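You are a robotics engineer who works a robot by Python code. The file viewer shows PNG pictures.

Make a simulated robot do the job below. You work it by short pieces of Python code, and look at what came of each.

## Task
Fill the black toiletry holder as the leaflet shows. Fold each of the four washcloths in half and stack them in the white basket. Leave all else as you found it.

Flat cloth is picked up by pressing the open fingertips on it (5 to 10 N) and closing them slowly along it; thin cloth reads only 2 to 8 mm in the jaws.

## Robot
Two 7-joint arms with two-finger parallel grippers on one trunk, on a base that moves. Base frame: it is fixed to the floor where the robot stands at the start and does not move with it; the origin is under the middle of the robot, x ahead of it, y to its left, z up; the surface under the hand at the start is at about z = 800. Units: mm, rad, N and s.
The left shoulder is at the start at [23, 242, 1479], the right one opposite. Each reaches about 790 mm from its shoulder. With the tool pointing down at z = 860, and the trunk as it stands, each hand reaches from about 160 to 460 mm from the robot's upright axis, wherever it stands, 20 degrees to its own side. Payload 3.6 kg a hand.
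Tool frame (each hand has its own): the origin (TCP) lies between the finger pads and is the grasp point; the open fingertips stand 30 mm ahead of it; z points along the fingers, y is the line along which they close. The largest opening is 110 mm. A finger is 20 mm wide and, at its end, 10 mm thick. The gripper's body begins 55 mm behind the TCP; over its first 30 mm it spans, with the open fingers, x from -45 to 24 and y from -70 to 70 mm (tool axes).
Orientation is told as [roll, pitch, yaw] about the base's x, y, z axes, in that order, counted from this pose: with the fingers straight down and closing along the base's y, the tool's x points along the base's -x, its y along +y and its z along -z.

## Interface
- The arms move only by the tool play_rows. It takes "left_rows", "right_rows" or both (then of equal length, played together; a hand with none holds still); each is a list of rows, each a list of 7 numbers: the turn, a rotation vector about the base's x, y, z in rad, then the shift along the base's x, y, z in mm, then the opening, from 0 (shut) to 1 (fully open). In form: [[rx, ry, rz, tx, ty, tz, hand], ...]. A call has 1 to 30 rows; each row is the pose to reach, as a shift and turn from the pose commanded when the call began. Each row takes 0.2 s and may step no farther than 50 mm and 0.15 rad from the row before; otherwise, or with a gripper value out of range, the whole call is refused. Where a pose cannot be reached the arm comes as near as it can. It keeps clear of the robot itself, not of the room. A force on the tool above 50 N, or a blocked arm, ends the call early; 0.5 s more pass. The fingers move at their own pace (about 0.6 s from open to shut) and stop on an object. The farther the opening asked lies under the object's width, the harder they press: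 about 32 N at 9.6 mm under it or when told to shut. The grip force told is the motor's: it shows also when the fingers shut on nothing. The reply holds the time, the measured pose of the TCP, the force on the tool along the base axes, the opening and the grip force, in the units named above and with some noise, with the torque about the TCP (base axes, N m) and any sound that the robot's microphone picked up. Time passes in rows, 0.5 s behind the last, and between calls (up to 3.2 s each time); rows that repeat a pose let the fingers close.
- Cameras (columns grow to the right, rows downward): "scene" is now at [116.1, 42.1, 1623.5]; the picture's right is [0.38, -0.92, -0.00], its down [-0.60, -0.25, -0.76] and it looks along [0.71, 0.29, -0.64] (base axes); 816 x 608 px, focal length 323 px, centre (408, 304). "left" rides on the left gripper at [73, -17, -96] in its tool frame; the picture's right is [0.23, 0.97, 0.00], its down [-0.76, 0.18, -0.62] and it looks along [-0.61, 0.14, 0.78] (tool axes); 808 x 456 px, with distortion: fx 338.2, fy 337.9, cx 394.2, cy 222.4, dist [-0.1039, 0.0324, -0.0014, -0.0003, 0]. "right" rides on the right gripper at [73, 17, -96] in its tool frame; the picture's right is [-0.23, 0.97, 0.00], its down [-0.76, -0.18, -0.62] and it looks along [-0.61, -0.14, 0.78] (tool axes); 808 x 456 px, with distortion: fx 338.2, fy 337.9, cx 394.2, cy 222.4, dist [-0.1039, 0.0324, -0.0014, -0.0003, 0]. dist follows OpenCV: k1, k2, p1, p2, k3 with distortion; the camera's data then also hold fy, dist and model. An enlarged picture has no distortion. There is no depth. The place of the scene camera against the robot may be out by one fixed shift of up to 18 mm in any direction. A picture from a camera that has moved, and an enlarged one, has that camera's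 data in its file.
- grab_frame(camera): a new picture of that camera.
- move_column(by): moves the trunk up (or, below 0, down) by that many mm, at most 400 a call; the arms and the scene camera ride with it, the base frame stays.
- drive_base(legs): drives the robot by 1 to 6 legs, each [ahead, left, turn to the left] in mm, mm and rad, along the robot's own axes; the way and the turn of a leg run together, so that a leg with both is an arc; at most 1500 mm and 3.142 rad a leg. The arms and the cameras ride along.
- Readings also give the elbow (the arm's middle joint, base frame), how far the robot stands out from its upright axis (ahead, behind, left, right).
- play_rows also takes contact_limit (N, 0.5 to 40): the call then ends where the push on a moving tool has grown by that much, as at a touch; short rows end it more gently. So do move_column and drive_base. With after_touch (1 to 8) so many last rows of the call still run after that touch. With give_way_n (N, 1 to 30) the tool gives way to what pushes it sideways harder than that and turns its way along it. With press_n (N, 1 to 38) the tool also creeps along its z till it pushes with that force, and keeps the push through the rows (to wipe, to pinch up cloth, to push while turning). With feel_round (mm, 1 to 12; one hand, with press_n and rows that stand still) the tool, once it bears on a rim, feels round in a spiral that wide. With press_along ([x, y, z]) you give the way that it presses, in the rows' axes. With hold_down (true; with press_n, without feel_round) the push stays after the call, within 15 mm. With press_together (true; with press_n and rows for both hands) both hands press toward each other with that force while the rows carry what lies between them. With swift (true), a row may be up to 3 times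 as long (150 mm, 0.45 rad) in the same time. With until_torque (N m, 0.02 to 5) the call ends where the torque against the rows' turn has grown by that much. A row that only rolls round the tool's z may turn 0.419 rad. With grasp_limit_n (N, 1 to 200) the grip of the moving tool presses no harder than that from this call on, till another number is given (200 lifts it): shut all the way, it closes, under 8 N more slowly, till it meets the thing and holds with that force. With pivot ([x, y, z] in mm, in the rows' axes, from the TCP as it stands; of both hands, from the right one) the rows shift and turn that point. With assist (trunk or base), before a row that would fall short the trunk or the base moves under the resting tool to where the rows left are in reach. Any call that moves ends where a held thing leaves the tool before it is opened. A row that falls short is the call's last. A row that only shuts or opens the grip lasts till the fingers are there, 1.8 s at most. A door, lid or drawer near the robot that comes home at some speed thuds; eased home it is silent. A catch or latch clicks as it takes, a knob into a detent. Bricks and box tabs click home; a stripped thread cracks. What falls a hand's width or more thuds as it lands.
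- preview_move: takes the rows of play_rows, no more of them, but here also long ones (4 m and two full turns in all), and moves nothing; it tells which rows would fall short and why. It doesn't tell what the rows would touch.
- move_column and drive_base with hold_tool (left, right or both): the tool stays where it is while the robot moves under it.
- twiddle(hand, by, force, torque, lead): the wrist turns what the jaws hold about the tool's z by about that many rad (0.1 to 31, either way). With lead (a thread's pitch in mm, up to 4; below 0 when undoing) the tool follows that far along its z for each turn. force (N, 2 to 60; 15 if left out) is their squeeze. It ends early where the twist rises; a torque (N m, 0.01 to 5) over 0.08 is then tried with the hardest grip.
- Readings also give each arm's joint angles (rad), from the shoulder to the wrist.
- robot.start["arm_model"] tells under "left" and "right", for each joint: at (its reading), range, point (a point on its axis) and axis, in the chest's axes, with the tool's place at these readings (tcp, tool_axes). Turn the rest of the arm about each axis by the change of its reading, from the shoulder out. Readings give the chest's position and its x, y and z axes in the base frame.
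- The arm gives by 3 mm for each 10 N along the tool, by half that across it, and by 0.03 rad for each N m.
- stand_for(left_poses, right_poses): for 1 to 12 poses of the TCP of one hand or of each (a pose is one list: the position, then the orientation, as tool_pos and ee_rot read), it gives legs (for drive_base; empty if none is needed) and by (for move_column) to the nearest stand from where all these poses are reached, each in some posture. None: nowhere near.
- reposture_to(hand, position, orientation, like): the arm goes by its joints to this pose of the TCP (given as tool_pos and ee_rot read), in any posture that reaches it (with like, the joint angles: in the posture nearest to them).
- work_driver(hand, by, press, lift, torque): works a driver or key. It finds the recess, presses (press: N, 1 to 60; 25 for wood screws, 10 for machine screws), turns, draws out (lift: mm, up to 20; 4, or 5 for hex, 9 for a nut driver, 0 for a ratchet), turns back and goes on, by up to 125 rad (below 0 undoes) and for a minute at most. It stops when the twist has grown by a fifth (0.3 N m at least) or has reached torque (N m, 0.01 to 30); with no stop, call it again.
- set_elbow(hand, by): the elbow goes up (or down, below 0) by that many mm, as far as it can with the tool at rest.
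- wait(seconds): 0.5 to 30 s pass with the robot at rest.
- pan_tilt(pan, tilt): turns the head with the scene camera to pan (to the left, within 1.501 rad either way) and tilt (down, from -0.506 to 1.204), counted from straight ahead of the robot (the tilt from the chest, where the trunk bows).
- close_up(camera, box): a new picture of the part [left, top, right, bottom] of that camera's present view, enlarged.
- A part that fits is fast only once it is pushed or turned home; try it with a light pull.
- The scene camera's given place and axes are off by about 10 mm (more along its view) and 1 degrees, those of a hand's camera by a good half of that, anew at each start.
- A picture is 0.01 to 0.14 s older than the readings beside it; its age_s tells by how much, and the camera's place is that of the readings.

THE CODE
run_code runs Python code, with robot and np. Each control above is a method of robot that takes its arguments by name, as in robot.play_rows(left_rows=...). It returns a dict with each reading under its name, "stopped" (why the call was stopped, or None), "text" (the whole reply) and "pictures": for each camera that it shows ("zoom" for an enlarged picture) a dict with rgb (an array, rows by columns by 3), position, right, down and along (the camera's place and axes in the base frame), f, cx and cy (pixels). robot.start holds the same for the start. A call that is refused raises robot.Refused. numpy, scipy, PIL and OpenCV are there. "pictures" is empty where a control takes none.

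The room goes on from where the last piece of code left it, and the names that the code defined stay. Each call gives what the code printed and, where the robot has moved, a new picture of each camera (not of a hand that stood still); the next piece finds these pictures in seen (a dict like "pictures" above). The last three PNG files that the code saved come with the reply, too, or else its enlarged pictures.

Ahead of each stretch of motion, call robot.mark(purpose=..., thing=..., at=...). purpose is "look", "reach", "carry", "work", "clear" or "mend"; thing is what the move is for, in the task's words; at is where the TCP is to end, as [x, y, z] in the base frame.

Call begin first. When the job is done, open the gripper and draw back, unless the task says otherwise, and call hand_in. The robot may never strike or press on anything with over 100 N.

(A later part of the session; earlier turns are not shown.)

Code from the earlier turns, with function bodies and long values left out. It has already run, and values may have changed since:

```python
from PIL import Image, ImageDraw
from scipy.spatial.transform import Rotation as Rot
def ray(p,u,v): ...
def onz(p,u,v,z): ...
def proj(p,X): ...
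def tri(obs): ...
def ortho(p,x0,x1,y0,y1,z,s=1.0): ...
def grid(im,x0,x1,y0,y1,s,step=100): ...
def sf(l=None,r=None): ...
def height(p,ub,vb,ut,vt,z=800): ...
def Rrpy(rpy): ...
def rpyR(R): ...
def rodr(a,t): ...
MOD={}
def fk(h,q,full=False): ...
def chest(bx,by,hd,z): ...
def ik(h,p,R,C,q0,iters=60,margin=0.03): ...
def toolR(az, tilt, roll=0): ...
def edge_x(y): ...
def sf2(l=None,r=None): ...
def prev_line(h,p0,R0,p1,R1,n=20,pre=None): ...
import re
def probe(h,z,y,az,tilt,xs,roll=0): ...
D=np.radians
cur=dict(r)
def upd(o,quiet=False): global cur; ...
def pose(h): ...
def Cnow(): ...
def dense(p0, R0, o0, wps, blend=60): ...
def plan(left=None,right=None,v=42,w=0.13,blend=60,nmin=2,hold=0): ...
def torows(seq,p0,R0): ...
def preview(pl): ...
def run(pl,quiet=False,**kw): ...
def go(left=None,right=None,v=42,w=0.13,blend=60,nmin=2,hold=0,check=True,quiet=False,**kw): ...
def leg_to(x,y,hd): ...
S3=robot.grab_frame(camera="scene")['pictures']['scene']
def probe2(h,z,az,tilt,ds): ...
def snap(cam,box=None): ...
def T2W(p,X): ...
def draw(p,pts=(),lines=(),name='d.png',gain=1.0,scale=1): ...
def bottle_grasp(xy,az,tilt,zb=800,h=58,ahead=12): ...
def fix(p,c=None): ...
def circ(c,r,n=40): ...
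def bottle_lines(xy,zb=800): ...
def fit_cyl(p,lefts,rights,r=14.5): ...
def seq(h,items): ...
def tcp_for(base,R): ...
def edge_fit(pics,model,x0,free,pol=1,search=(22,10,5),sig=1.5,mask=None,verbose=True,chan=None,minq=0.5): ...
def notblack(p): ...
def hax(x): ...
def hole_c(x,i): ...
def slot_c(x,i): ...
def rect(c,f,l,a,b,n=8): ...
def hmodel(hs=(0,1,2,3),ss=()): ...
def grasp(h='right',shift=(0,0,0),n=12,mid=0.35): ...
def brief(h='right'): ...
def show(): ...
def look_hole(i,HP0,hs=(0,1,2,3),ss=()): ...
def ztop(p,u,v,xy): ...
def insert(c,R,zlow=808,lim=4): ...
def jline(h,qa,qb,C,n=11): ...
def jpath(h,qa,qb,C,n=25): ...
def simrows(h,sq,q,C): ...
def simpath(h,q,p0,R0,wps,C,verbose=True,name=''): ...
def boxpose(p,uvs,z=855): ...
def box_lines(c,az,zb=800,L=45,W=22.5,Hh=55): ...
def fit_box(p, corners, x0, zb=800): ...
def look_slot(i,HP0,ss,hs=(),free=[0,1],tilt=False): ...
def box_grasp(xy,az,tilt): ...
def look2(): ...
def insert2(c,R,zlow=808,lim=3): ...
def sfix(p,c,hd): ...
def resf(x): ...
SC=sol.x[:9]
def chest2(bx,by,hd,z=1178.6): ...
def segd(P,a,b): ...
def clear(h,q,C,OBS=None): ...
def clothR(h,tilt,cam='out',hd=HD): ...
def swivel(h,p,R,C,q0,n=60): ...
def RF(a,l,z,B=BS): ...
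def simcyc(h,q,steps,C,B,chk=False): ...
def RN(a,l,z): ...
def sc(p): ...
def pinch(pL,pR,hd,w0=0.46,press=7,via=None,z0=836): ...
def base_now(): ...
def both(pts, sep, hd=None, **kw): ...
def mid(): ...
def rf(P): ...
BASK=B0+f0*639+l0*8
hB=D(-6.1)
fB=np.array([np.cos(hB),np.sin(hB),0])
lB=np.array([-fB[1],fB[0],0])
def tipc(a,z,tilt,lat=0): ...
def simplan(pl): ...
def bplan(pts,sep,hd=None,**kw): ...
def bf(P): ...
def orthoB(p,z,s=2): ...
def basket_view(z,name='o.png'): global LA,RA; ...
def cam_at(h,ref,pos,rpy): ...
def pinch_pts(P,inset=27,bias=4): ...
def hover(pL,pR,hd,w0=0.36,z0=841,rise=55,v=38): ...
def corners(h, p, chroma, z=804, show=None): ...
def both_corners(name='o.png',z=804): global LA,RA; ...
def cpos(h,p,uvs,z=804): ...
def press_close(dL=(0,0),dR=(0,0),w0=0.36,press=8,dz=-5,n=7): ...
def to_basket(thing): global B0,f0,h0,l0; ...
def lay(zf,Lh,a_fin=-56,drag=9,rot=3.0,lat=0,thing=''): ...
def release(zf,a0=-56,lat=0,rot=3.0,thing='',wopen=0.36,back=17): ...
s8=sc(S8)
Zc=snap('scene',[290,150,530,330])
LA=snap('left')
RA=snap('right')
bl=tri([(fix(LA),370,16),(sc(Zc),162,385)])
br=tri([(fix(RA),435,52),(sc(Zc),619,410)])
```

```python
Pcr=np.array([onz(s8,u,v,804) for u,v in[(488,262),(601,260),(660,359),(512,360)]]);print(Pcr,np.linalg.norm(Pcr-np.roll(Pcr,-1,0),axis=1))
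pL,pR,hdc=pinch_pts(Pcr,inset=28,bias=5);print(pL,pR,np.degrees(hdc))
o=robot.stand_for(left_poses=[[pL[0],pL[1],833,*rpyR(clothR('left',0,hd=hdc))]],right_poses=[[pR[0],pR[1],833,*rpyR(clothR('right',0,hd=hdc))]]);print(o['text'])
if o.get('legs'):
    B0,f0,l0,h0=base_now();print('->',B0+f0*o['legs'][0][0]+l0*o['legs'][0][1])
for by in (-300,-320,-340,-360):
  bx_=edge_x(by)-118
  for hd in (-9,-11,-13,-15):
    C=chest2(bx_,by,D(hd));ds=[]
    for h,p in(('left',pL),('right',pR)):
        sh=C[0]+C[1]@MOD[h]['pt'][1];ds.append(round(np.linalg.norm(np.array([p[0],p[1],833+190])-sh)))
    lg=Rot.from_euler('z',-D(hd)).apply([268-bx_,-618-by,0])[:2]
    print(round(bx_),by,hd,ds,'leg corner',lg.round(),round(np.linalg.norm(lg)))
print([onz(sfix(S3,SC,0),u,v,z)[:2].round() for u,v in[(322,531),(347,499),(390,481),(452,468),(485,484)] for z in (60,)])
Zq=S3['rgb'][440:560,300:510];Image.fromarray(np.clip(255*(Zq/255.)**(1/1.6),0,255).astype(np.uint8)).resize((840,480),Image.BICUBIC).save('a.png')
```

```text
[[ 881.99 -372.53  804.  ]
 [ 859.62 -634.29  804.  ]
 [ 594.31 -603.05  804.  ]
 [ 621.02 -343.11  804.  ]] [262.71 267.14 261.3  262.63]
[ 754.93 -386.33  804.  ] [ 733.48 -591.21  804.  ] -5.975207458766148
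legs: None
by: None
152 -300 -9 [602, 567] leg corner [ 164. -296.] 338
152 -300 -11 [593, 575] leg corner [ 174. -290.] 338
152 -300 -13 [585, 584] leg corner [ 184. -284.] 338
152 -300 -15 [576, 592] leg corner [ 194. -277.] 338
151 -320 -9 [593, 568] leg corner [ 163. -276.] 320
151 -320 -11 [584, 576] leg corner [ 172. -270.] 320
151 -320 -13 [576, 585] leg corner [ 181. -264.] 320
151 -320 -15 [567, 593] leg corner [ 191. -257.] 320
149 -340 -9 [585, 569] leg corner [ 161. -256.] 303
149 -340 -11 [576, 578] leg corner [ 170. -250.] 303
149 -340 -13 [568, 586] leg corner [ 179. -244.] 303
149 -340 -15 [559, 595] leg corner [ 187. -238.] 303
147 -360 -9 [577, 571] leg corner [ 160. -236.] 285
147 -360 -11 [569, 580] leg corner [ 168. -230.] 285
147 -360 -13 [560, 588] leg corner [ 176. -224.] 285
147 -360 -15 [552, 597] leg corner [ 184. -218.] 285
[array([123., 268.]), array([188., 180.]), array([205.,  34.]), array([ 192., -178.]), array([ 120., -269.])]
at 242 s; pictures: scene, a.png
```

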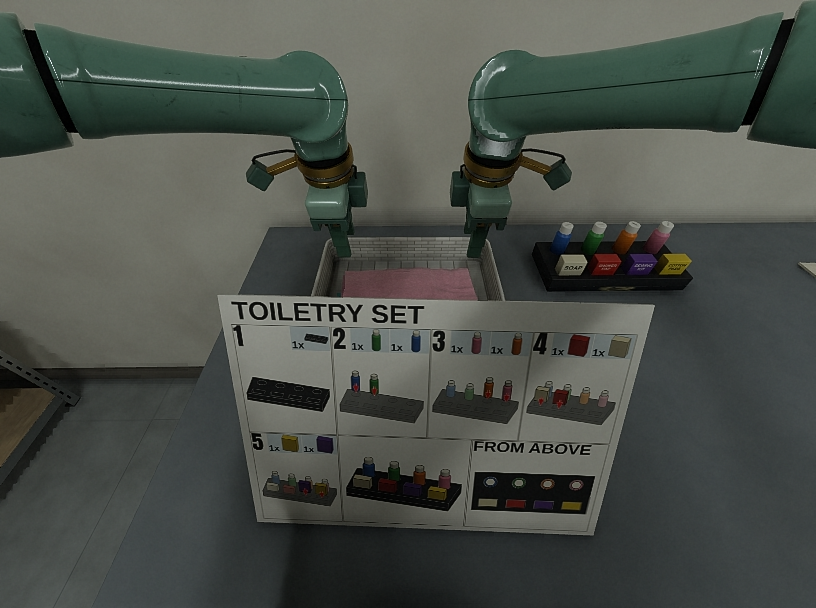

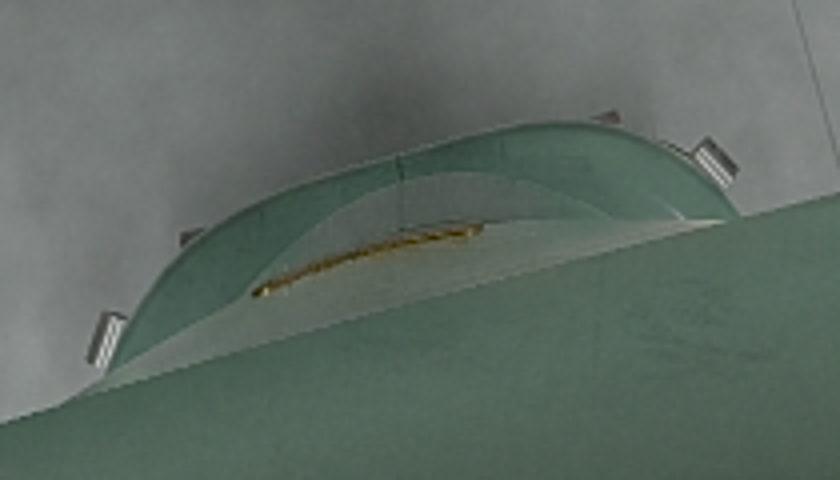

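```python
Bn=np.array([152,-308,0.])
C=Cnow();d=Bn-base_now()[0]
print('clear',[min(round(clear(h,cur[h+'_joint angles'],(C[0]+d*s,C[1]))) for s in np.linspace(0,1,40)) for h in('left','right')])
robot.mark(purpose="reach", thing="cream washcloth", at=[float(pR[0]),float(pR[1]),833])
o=upd(robot.drive_base(legs=[leg_to(Bn[0],Bn[1],D(-12))]));print(cur['robot x, y, heading'])
print([l for l in o['text'].split('\n') if not re.match(r'(time_s|left_|right_|trunk travel|robot x|stands out|chest |head pan)',l)])
C=Cnow()
for h,p in(('left',pL),('right',pR)):
    sh=C[0]+C[1]@MOD[h]['pt'][1];print(h,round(np.linalg.norm(np.array([p[0],p[1],833+190])-sh)))
S9=snap('scene')
```

```text
clear [93, 101]
t 246.7 left [770.0, -324.9, 994.9] [0.176, -0.005, -1.784] F [0.8, -0.1, 0.6] open 37.7 grip 0.1 elb [589.1, -73.1, 1239.0] q [1.981, 0.319, -1.96, 1.314, 2.166, -1.461, -0.201] | stopped: None
t 246.7 right [725.9, -527.8, 994.0] [-0.171, 0.003, 1.356] F [-0.2, -0.5, 0.2] open 40.8 grip 0.0 elb [460.0, -678.1, 1247.1] q [2.012, 0.284, -2.019, 1.3, 2.204, -1.429, -0.206] | stopped: None
[157.8, -305.5, -0.209]
[]
left 581
right 572
at 247 s; pictures: scene, right, left
```

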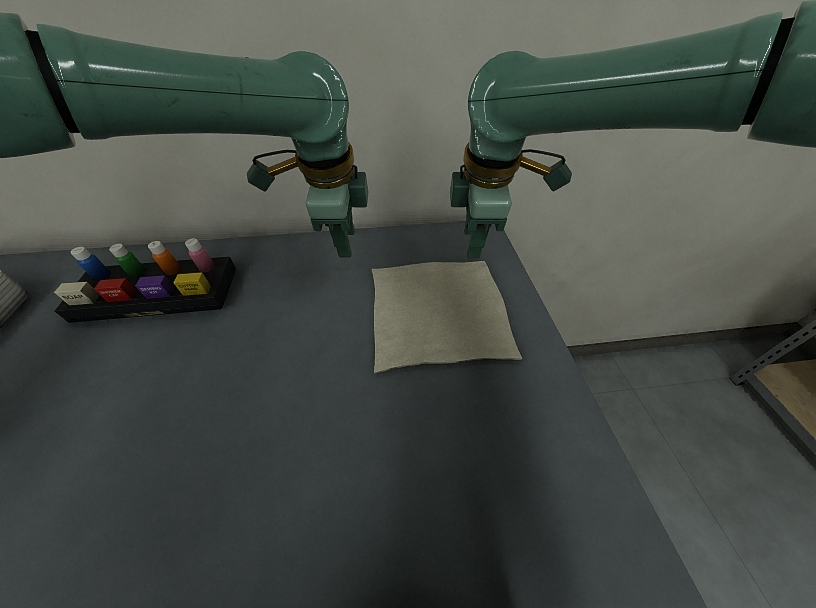

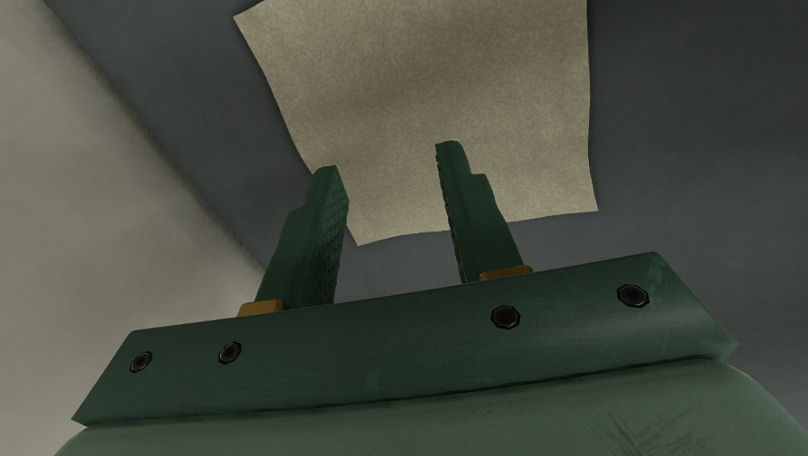

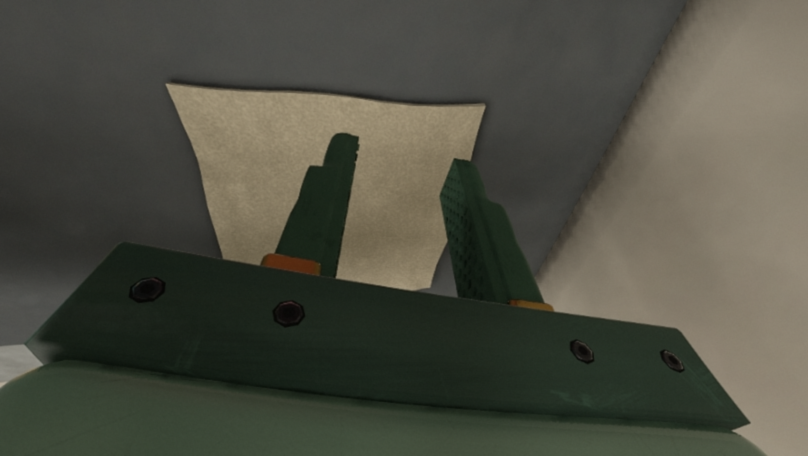

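```python
LA=snap('left');RA=snap('right');s9=sc(S9)
Pcr=np.array([onz(s9,u,v,804) for u,v in[(371,269),(485,261),(522,359),(374,373)]]);print(Pcr)
print('left cam',onz(fix(LA),485,104,804),onz(fix(LA),165,84,804),'right cam FR',onz(fix(RA),233,17,804))
pL,pR,hdc=pinch_pts(Pcr,inset=27,bias=5);pL=pL+[0,1.5,0];print(pL,pR,np.degrees(hdc))
hover(pL,pR,hdc,rise=60,v=34)
both_corners()
```

```text
[[ 884.75 -370.49  804.  ]
 [ 857.21 -632.35  804.  ]
 [ 593.75 -601.51  804.  ]
 [ 619.92 -341.46  804.  ]]
left cam [ 884.54 -365.9   804.  ] [ 621.21 -334.82  804.  ] right cam FR [ 858.85 -629.87  804.  ]
[ 755.08 -381.92  804.  ] [ 732.68 -590.55  804.  ] -6.171032281817546
preview 8 rows: every row is in reach
NOTE ["left joints allow a turn about the tool's z of: [2.793, -3.491]", "right joints allow a turn about the tool's z of: [3.84, -2.443]"]
t 248.7 left [754.3, -379.9, 841.1] [0.002, 0.002, -1.677] F [0.6, -0.3, 0.4] open 37.7 grip 0.1 elb [580.0, -170.0, 1130.0] q [1.63, 0.005, -1.995, 0.801, 2.204, -1.419, -0.286] | stopped: None
t 248.7 right [732.9, -589.2, 841.5] [0.0, 0.002, 1.464] F [-0.1, 0.1, -0.2] open 40.8 grip 0.0 elb [472.1, -665.0, 1135.1] q [1.644, 0.241, -1.99, 0.869, 2.197, -1.4, -0.672] | stopped: None
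at 249 s; pictures: scene, right, left, o.png
```

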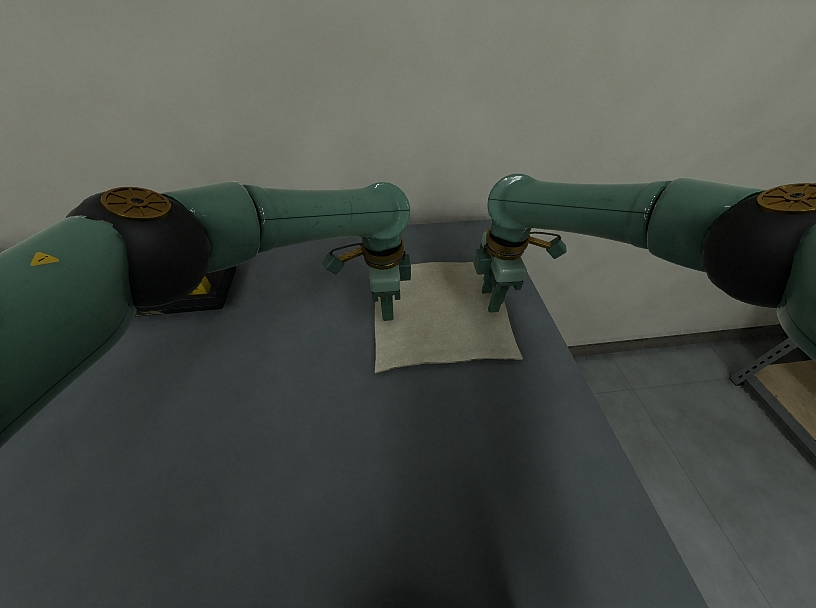

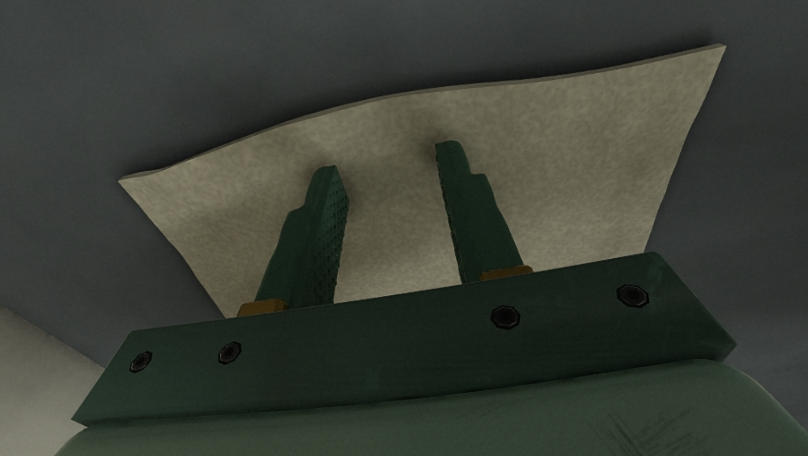

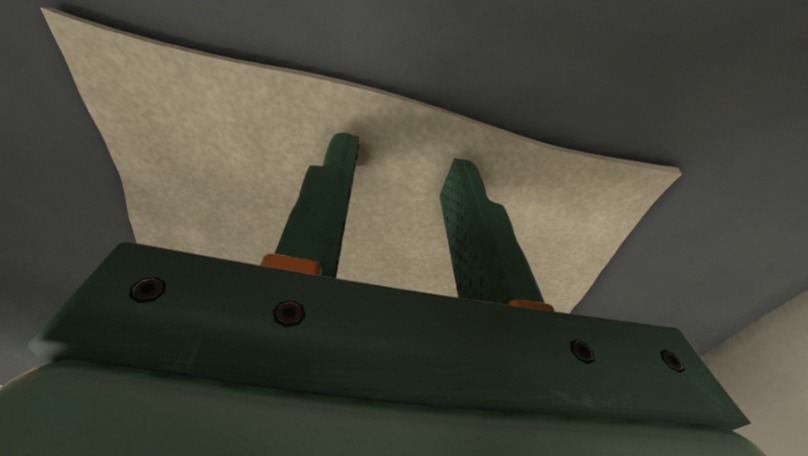

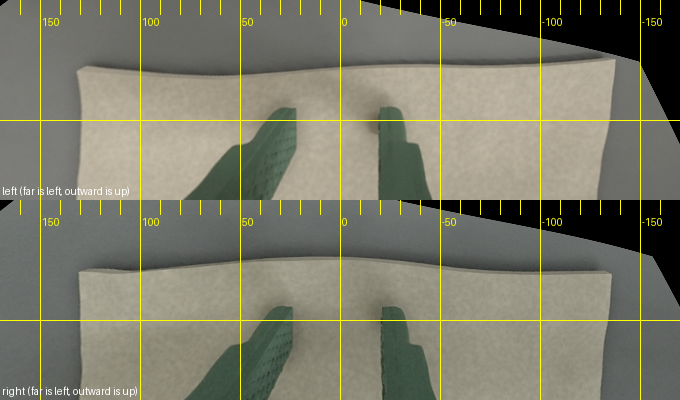

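```python
press_close(dL=(4,-0.4),dR=(1,0),w0=0.36,dz=-4,n=6)
both_corners()
```

```text
t 256.2 left [758.3, -381.0, 832.9] [0.002, -0.005, -1.675] F [-0.2, -1.1, 7.7] open 7.3 grip 4.1 elb [576.0, -177.9, 1119.9] q [1.595, -0.021, -1.977, 0.723, 2.199, -1.422, -0.33] | stopped: None
t 256.2 right [732.9, -588.4, 833.8] [-0.005, 0.002, 1.461] F [-1.2, -0.7, 7.8] open 8.3 grip 4.0 elb [472.8, -661.9, 1127.9] q [1.621, 0.229, -1.983, 0.843, 2.182, -1.388, -0.682] | stopped: None
[-0.02, 0.15, 0.01] [0.03, -0.01, 0.01]
at 256 s; pictures: scene, right, left, o.png
```

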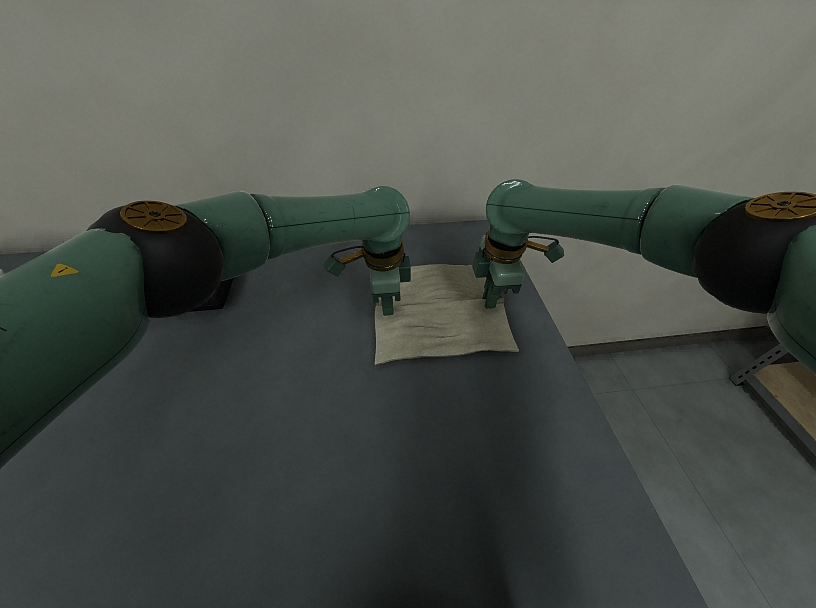

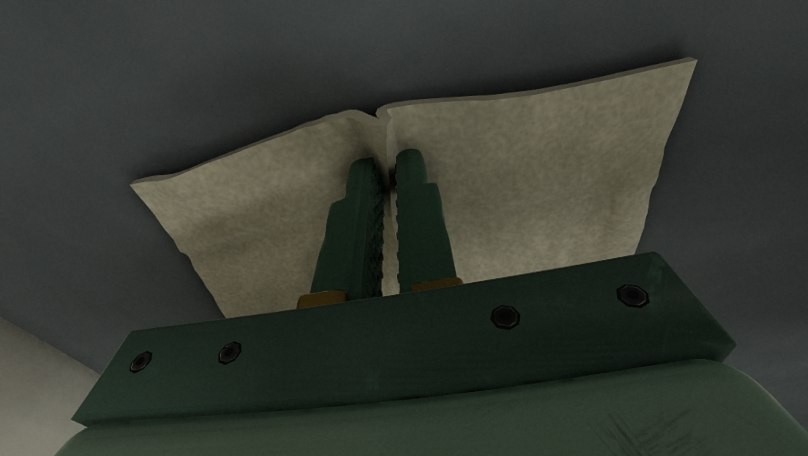

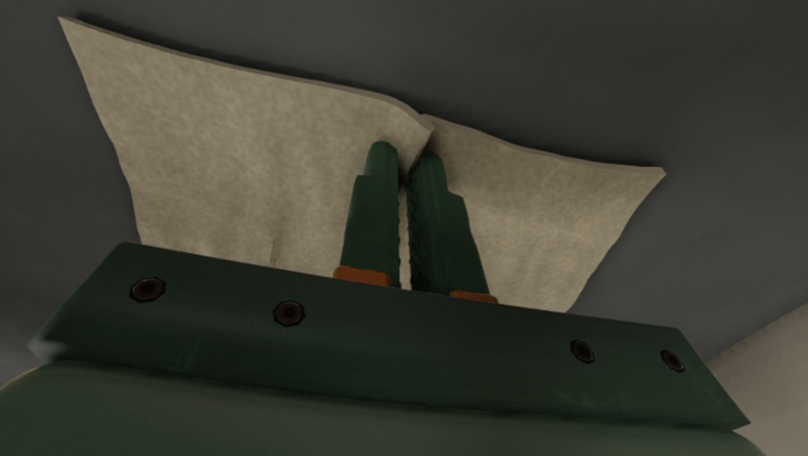

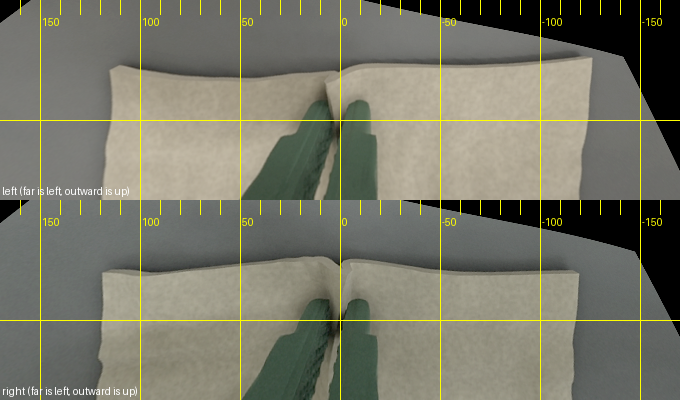

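```python
m,SEP,hdm=mid();SEP-=1.0;print(m,SEP,np.degrees(hdm))
B0,f0,l0,h0=base_now()
carry=B0+f0*630+[0,0,1050]
robot.mark(purpose="work", thing="cream washcloth", at=(carry-l0*SEP/2).tolist())
both([(m+[0,0,140],2,None,hdm),(carry,16,None,h0)],SEP,v=22,blend=40)
Zc=snap('scene',[290,140,530,320]);draw(Zc,gain=1.3,name='a.png')
```

```text
[ 745.6  -484.7   833.35] 207.9515015500008 -6.98216832839074
preview 13 rows: every row is in reach
NOTE ["left joints allow a turn about the tool's z of: [2.967, -3.491]", "right joints allow a turn about the tool's z of: [3.491, -2.967]"]
t 259.3 left [795.9, -333.6, 1046.2] [0.278, 0.009, -1.778] F [0.8, -0.2, 0.3] open 3.9 grip 31.9 elb [585.0, -84.2, 1254.9] q [2.021, 0.283, -1.895, 1.223, 2.138, -1.524, -0.206] | stopped: None
t 259.3 right [753.1, -537.8, 1045.9] [-0.274, -0.003, 1.365] F [-0.3, 0.1, 0.1] open 4.2 grip 30.2 elb [456.1, -676.0, 1264.0] q [2.056, 0.286, -1.962, 1.229, 2.178, -1.463, -0.251] | stopped: None
at 260 s; pictures: scene, right, left, a.png
```

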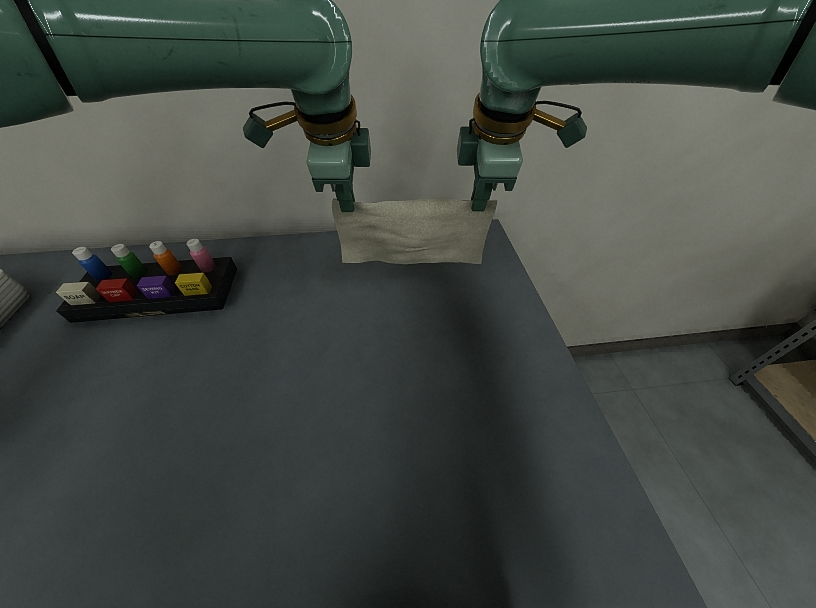

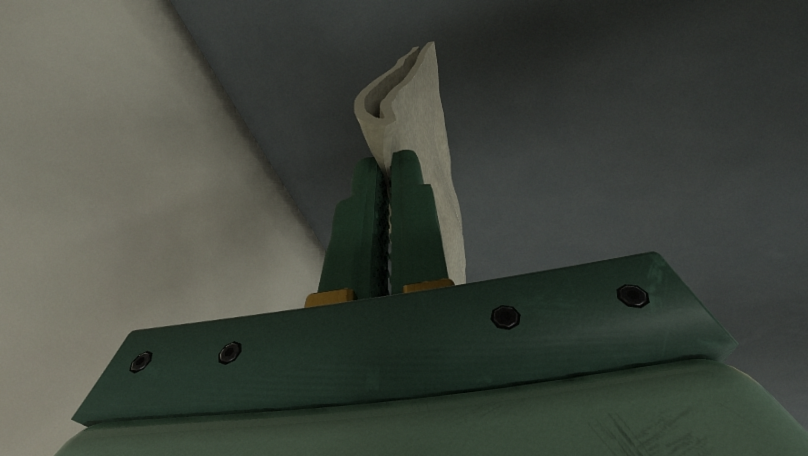

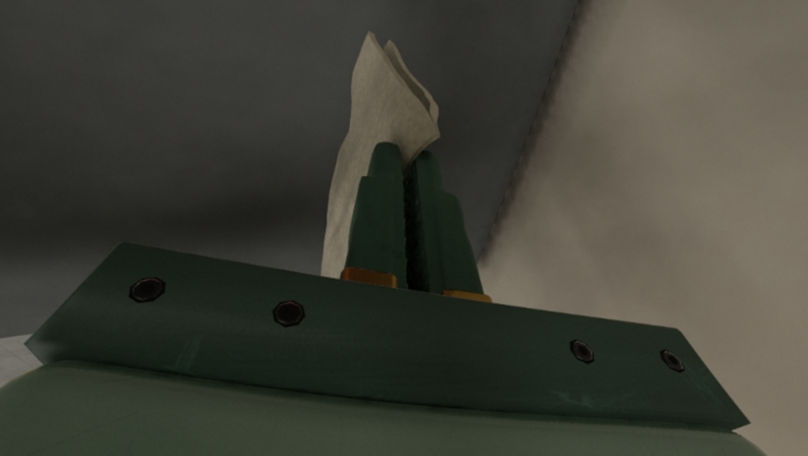

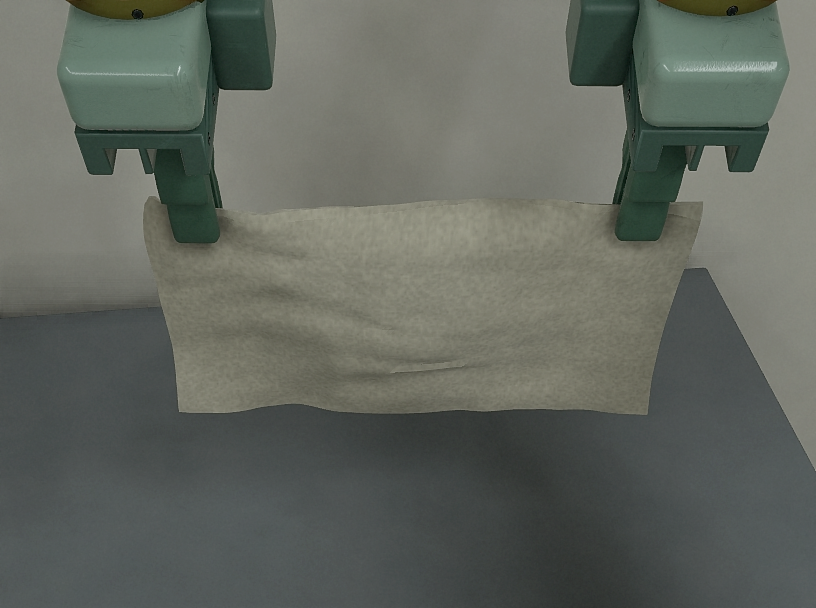

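```python
LA=snap('left');RA=snap('right')
bl=tri([(fix(LA),370,31),(sc(Zc),178,412)]);br=tri([(fix(RA),434,41),(sc(Zc),648,415)]);print('bottom L',bl,'bottom R',br)
via=(160,-60,hB);l1=leg_to(*via)
d=Rot.from_euler('z',-hB).apply([228-via[0],586-via[1],0]);l2=[float(d[0]),float(d[1]),0.0];print(l1,l2)
print('clear',[min(round(clear(h,cur[h+'_joint angles'],chest2(160+68*s,-60+646*s,hB))) for s in np.linspace(0,1,30)) for h in('left','right')])
robot.mark(purpose="carry", thing="cream washcloth", at=(tipc(-59,845,12)-lB*104).tolist())
o=upd(robot.drive_base(legs=[l1,l2]));print(cur['robot x, y, heading']);B0,f0,l0,h0=base_now()
basket_view(830)
```

```text
bottom L (array([ 819.59, -310.37,  890.02]), [2.1, 2.1]) bottom R (array([ 752.53, -565.85,  900.61]), [0.6, 0.6])
[-36.34336635831557, 242.50912050688225, 0.1025349156283459] [-1.0316098821487385, 649.5682687609141, 0.0]
clear [119, 126]
t 266.4 left [868.9, 619.5, 1045.5] [0.276, 0.009, -1.683] F [1.0, 0.0, 0.4] open 3.9 grip 32.5 elb [634.0, 847.0, 1253.9] q [2.018, 0.281, -1.895, 1.22, 2.138, -1.524, -0.211] | stopped: None
t 266.4 right [846.2, 412.0, 1045.8] [-0.274, -0.003, 1.461] F [0.0, 0.0, 0.1] open 4.2 grip 30.4 elb [564.1, 245.2, 1262.9] q [2.056, 0.288, -1.963, 1.229, 2.178, -1.463, -0.25] | stopped: None
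[230.7, 590.3, -0.111]
at 267 s; pictures: scene, right, left, o.png
```

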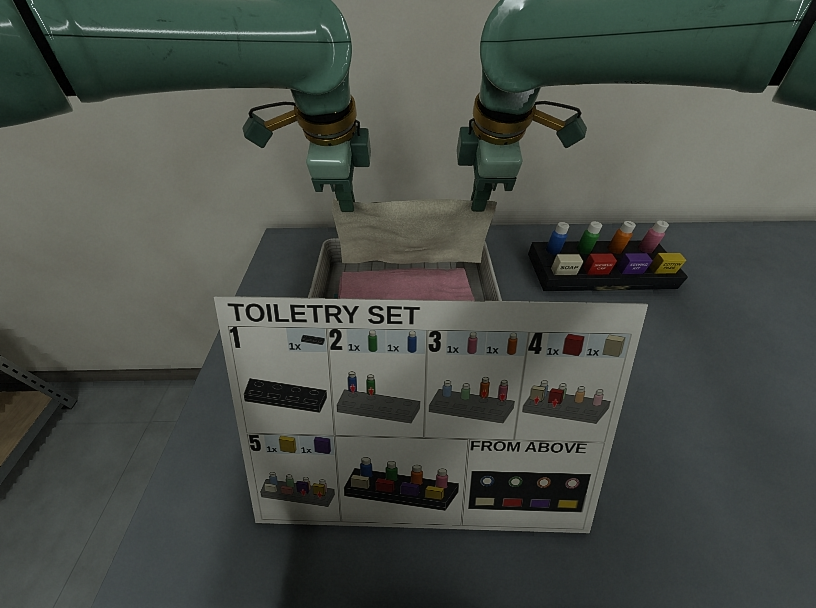

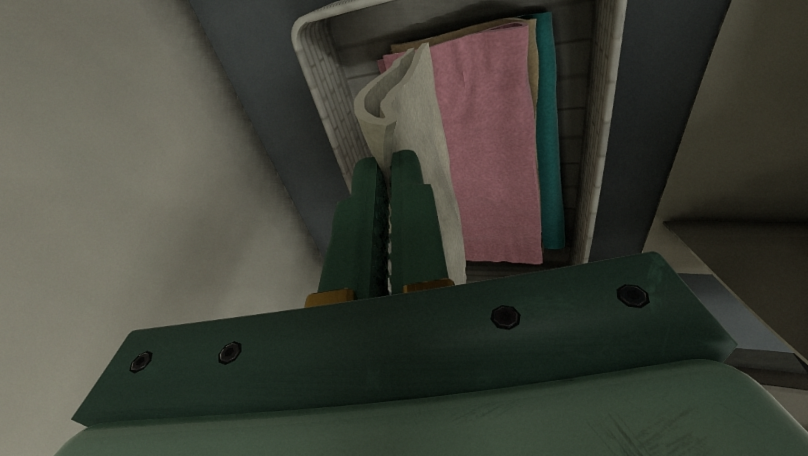

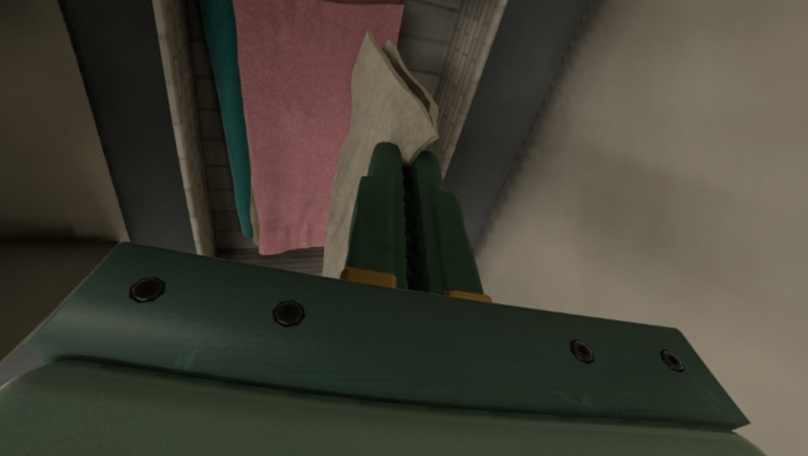

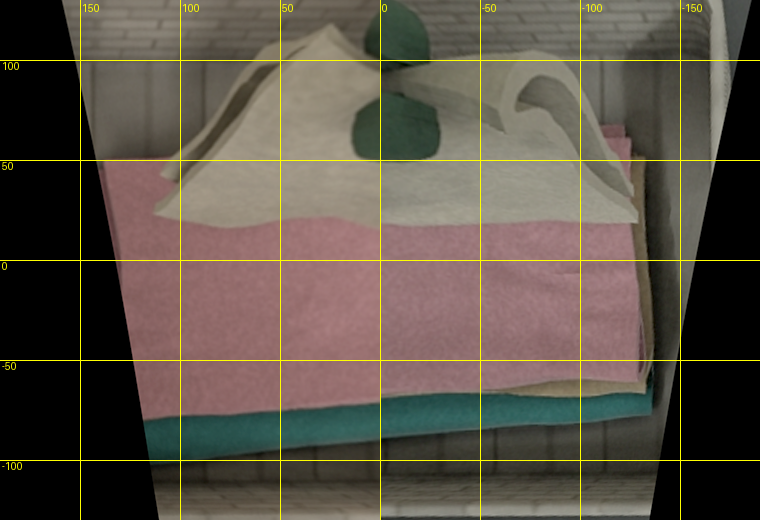

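```python
o=lay(833,116,a_fin=-60,drag=-3,rot=3.8,lat=3,thing="cream washcloth")
```

```text
left min clearance 47 err 0.2 min q4 1.13 end q [ 1.8   0.36 -2.05  1.49  1.81 -1.23  0.03]
right min clearance 52 err 0.1 min q4 0.99 end q [ 1.81  0.29 -2.08  1.39  1.87 -1.17 -0.18]
preview 19 rows: every row is in reach
NOTE ["left joints allow a turn about the tool's z of: [2.967, -3.142]", "right joints allow a turn about the tool's z of: [3.316, -2.793]"]
t 270.9 left [803.1, 639.6, 876.7] [0.204, -0.002, -1.609] F [1.3, -0.3, 0.7] open 3.9 grip 32.4 elb [640.1, 874.9, 1181.1] q [1.787, 0.372, -2.033, 1.491, 1.803, -1.25, 0.026] | stopped: None
t 270.9 right [795.0, 431.7, 876.9] [-0.209, -0.002, 1.529] F [0.5, -0.2, 0.6] open 3.9 grip 29.9 elb [576.0, 242.1, 1186.2] q [1.808, 0.288, -2.079, 1.391, 1.866, -1.175, -0.176] | stopped: None
at 271 s; pictures: scene, right, left
```

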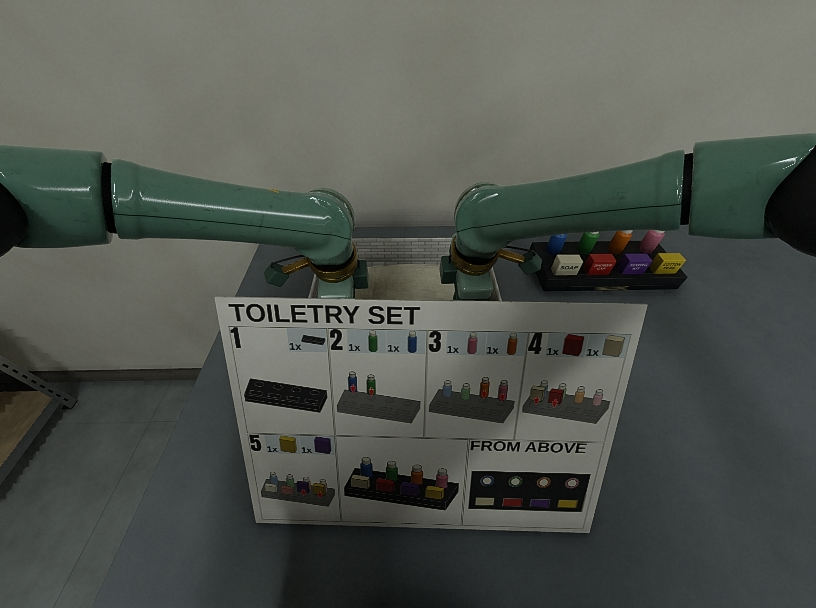

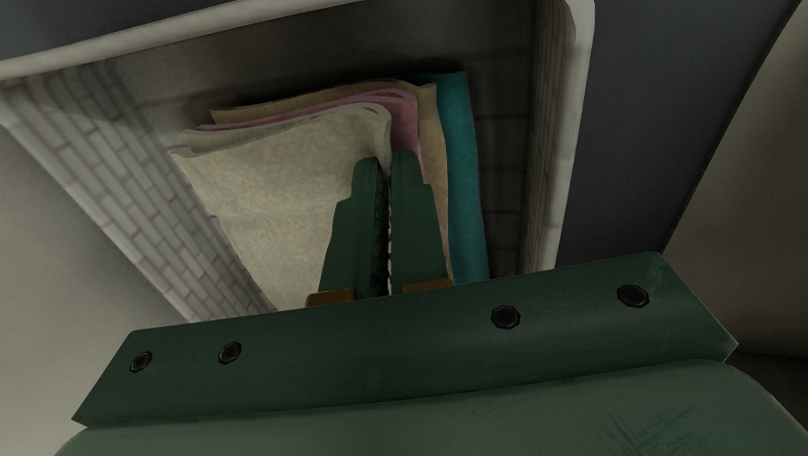

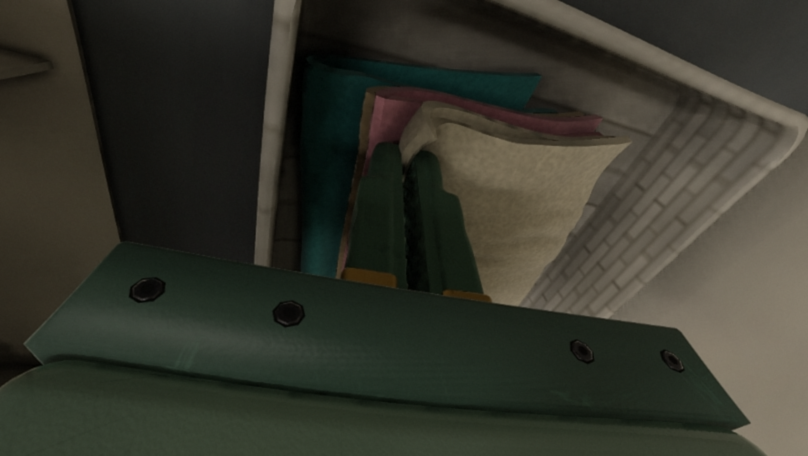

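```python
o=release(833,a0=-60,lat=3,rot=3.8,thing="cream washcloth",back=15,wopen=0.8)
basket_view(836)
ZL=snap('left',[230,0,530,170]);draw(ZL,gain=1.6,name='a.png')
ZR=snap('right',[260,0,560,170]);draw(ZR,gain=1.6,name='b.png')
```

```text
NOTE ["left joints allow a turn about the tool's z of: [2.967, -3.142]", "right joints allow a turn about the tool's z of: [3.316, -2.793]"]
left min clearance 47 err 0.2 min q4 1.32 end q [ 1.95  0.35 -1.92  1.32  2.14 -1.49 -0.19]
right min clearance 56 err 0.2 min q4 1.28 end q [ 1.99  0.27 -2.    1.28  2.2  -1.43 -0.21]
preview 8 rows: every row is in reach
NOTE ["left joints allow a turn about the tool's z of: [2.967, -3.491]", "right joints allow a turn about the tool's z of: [3.491, -2.967]"]
t 273.7 left [841.1, 636.7, 995.0] [0.178, -0.002, -1.681] F [0.7, 0.1, 0.4] open 88.1 grip 0.0 elb [634.9, 867.9, 1235.0] q [1.958, 0.351, -1.93, 1.332, 2.136, -1.485, -0.188] | stopped: None
t 273.7 right [819.6, 429.0, 994.1] [-0.174, 0.0, 1.47] F [-0.2, -0.5, 0.0] open 88.4 grip 0.0 elb [569.8, 249.9, 1245.8] q [1.995, 0.265, -2.005, 1.279, 2.197, -1.428, -0.216] | stopped: None
at 274 s; pictures: scene, right, left, o.png, a.png, b.png
```

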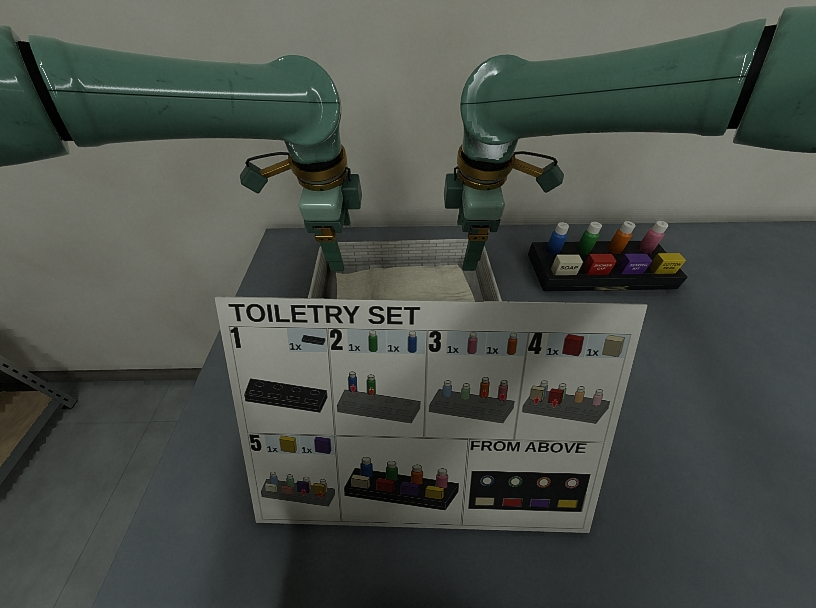

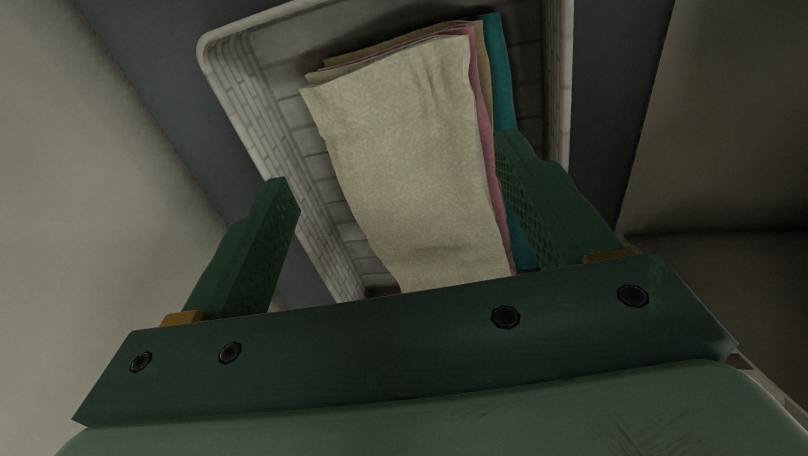

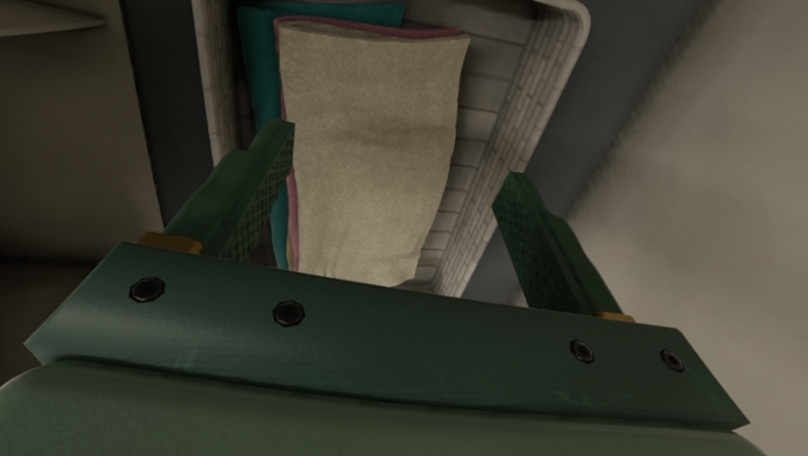

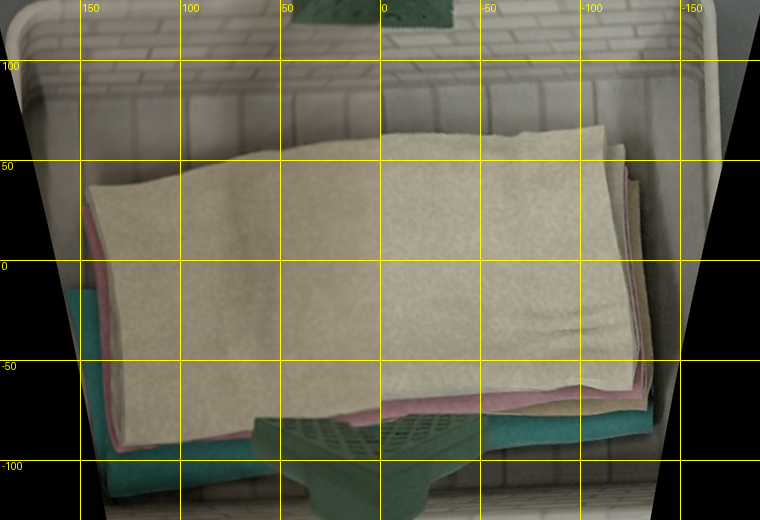

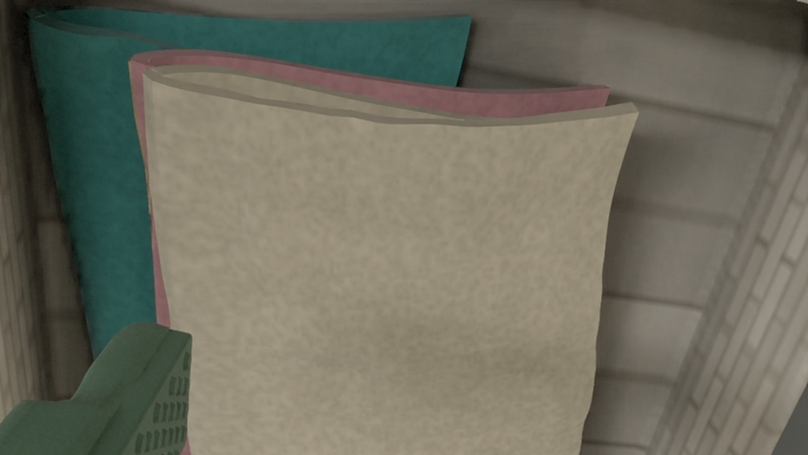

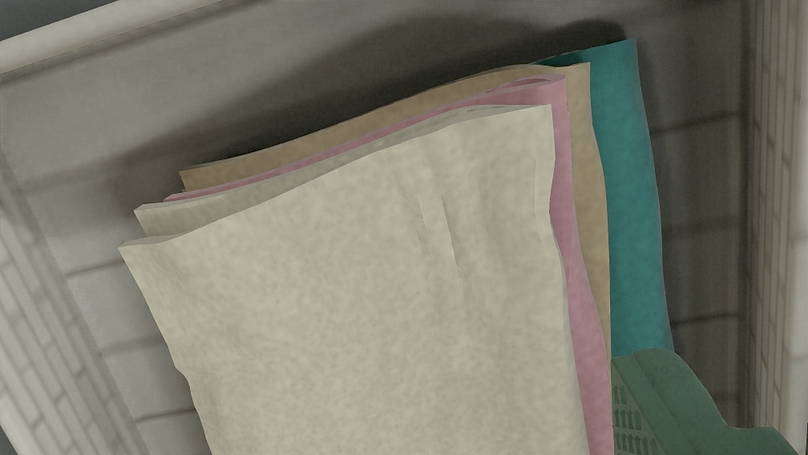

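```python
print('near rim L',bf([onz(fix(LA),u,v,868) for u,v in[(193,10),(211,150)]]),'R',bf([onz(fix(RA),u,v,868) for u,v in[(573,10),(569,160)]]))
print('far rim L',bf([onz(fix(LA),u,v,868) for u,v in[(583,50),(530,165)]]),'R',bf([onz(fix(RA),u,v,868) for u,v in[(203,75),(257,175)]]))
print('(before: near rim outer edge about -125, far about +122)')
end=BASK+fB*(-110)+[0,0,1150]
pl_=bplan([(tipc(-45,1060,14),14,1.0),(end,20,1.0)],250,hB,v=36,blend=40)
cm=simplan(pl_);t_=preview(pl_)
if cm>30 and 'every row' in t_:
    robot.mark(purpose="clear", thing="white basket", at=pl_['right'][-1][0].tolist())
    run(pl_)
SF=snap('scene');sF=sc(SF)
Zf1=snap('scene',[520,205,700,305]);draw(Zf1,gain=1.5,name='a.png')
Zf2=snap('scene',[290,215,520,320]);draw(Zf2,gain=1.4,name='b.png')
```

```text
near rim L [[-134.  135.  868.]
 [-132.   51.  868.]] R [[-122. -135.  868.]
 [-126.  -41.  868.]]
far rim L [[106. 161. 868.]
 [111.  69. 868.]] R [[ 118. -144.  868.]
 [ 117.  -58.  868.]]
(before: near rim outer edge about -125, far about +122)
left min clearance 89 err 0.1 min q4 1.35 end q [ 2.35  0.54 -1.9   1.75  2.26 -1.62  0.06]
right min clearance 97 err 0.1 min q4 1.3 end q [ 2.41  0.48 -1.97  1.73  2.28 -1.54  0.03]
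preview 8 rows: every row is in reach
NOTE ["left joints allow a turn about the tool's z of: [3.665, -3.316]", "right joints allow a turn about the tool's z of: [3.316, -3.84]"]
t 275.8 left [769.3, 662.4, 1150.0] [0.347, -0.002, -1.675] F [0.9, -0.2, 0.5] open 108.2 grip 0.1 elb [577.9, 930.0, 1334.1] q [2.358, 0.541, -1.904, 1.749, 2.264, -1.614, 0.059] | stopped: None
t 275.8 right [741.8, 413.5, 1150.1] [-0.353, 0.001, 1.461] F [0.1, -0.5, 0.3] open 108.4 grip 0.1 elb [495.9, 195.0, 1349.3] q [2.405, 0.478, -1.969, 1.731, 2.278, -1.541, 0.04] | stopped: None
at 276 s; pictures: scene, right, left, a.png, b.png
```

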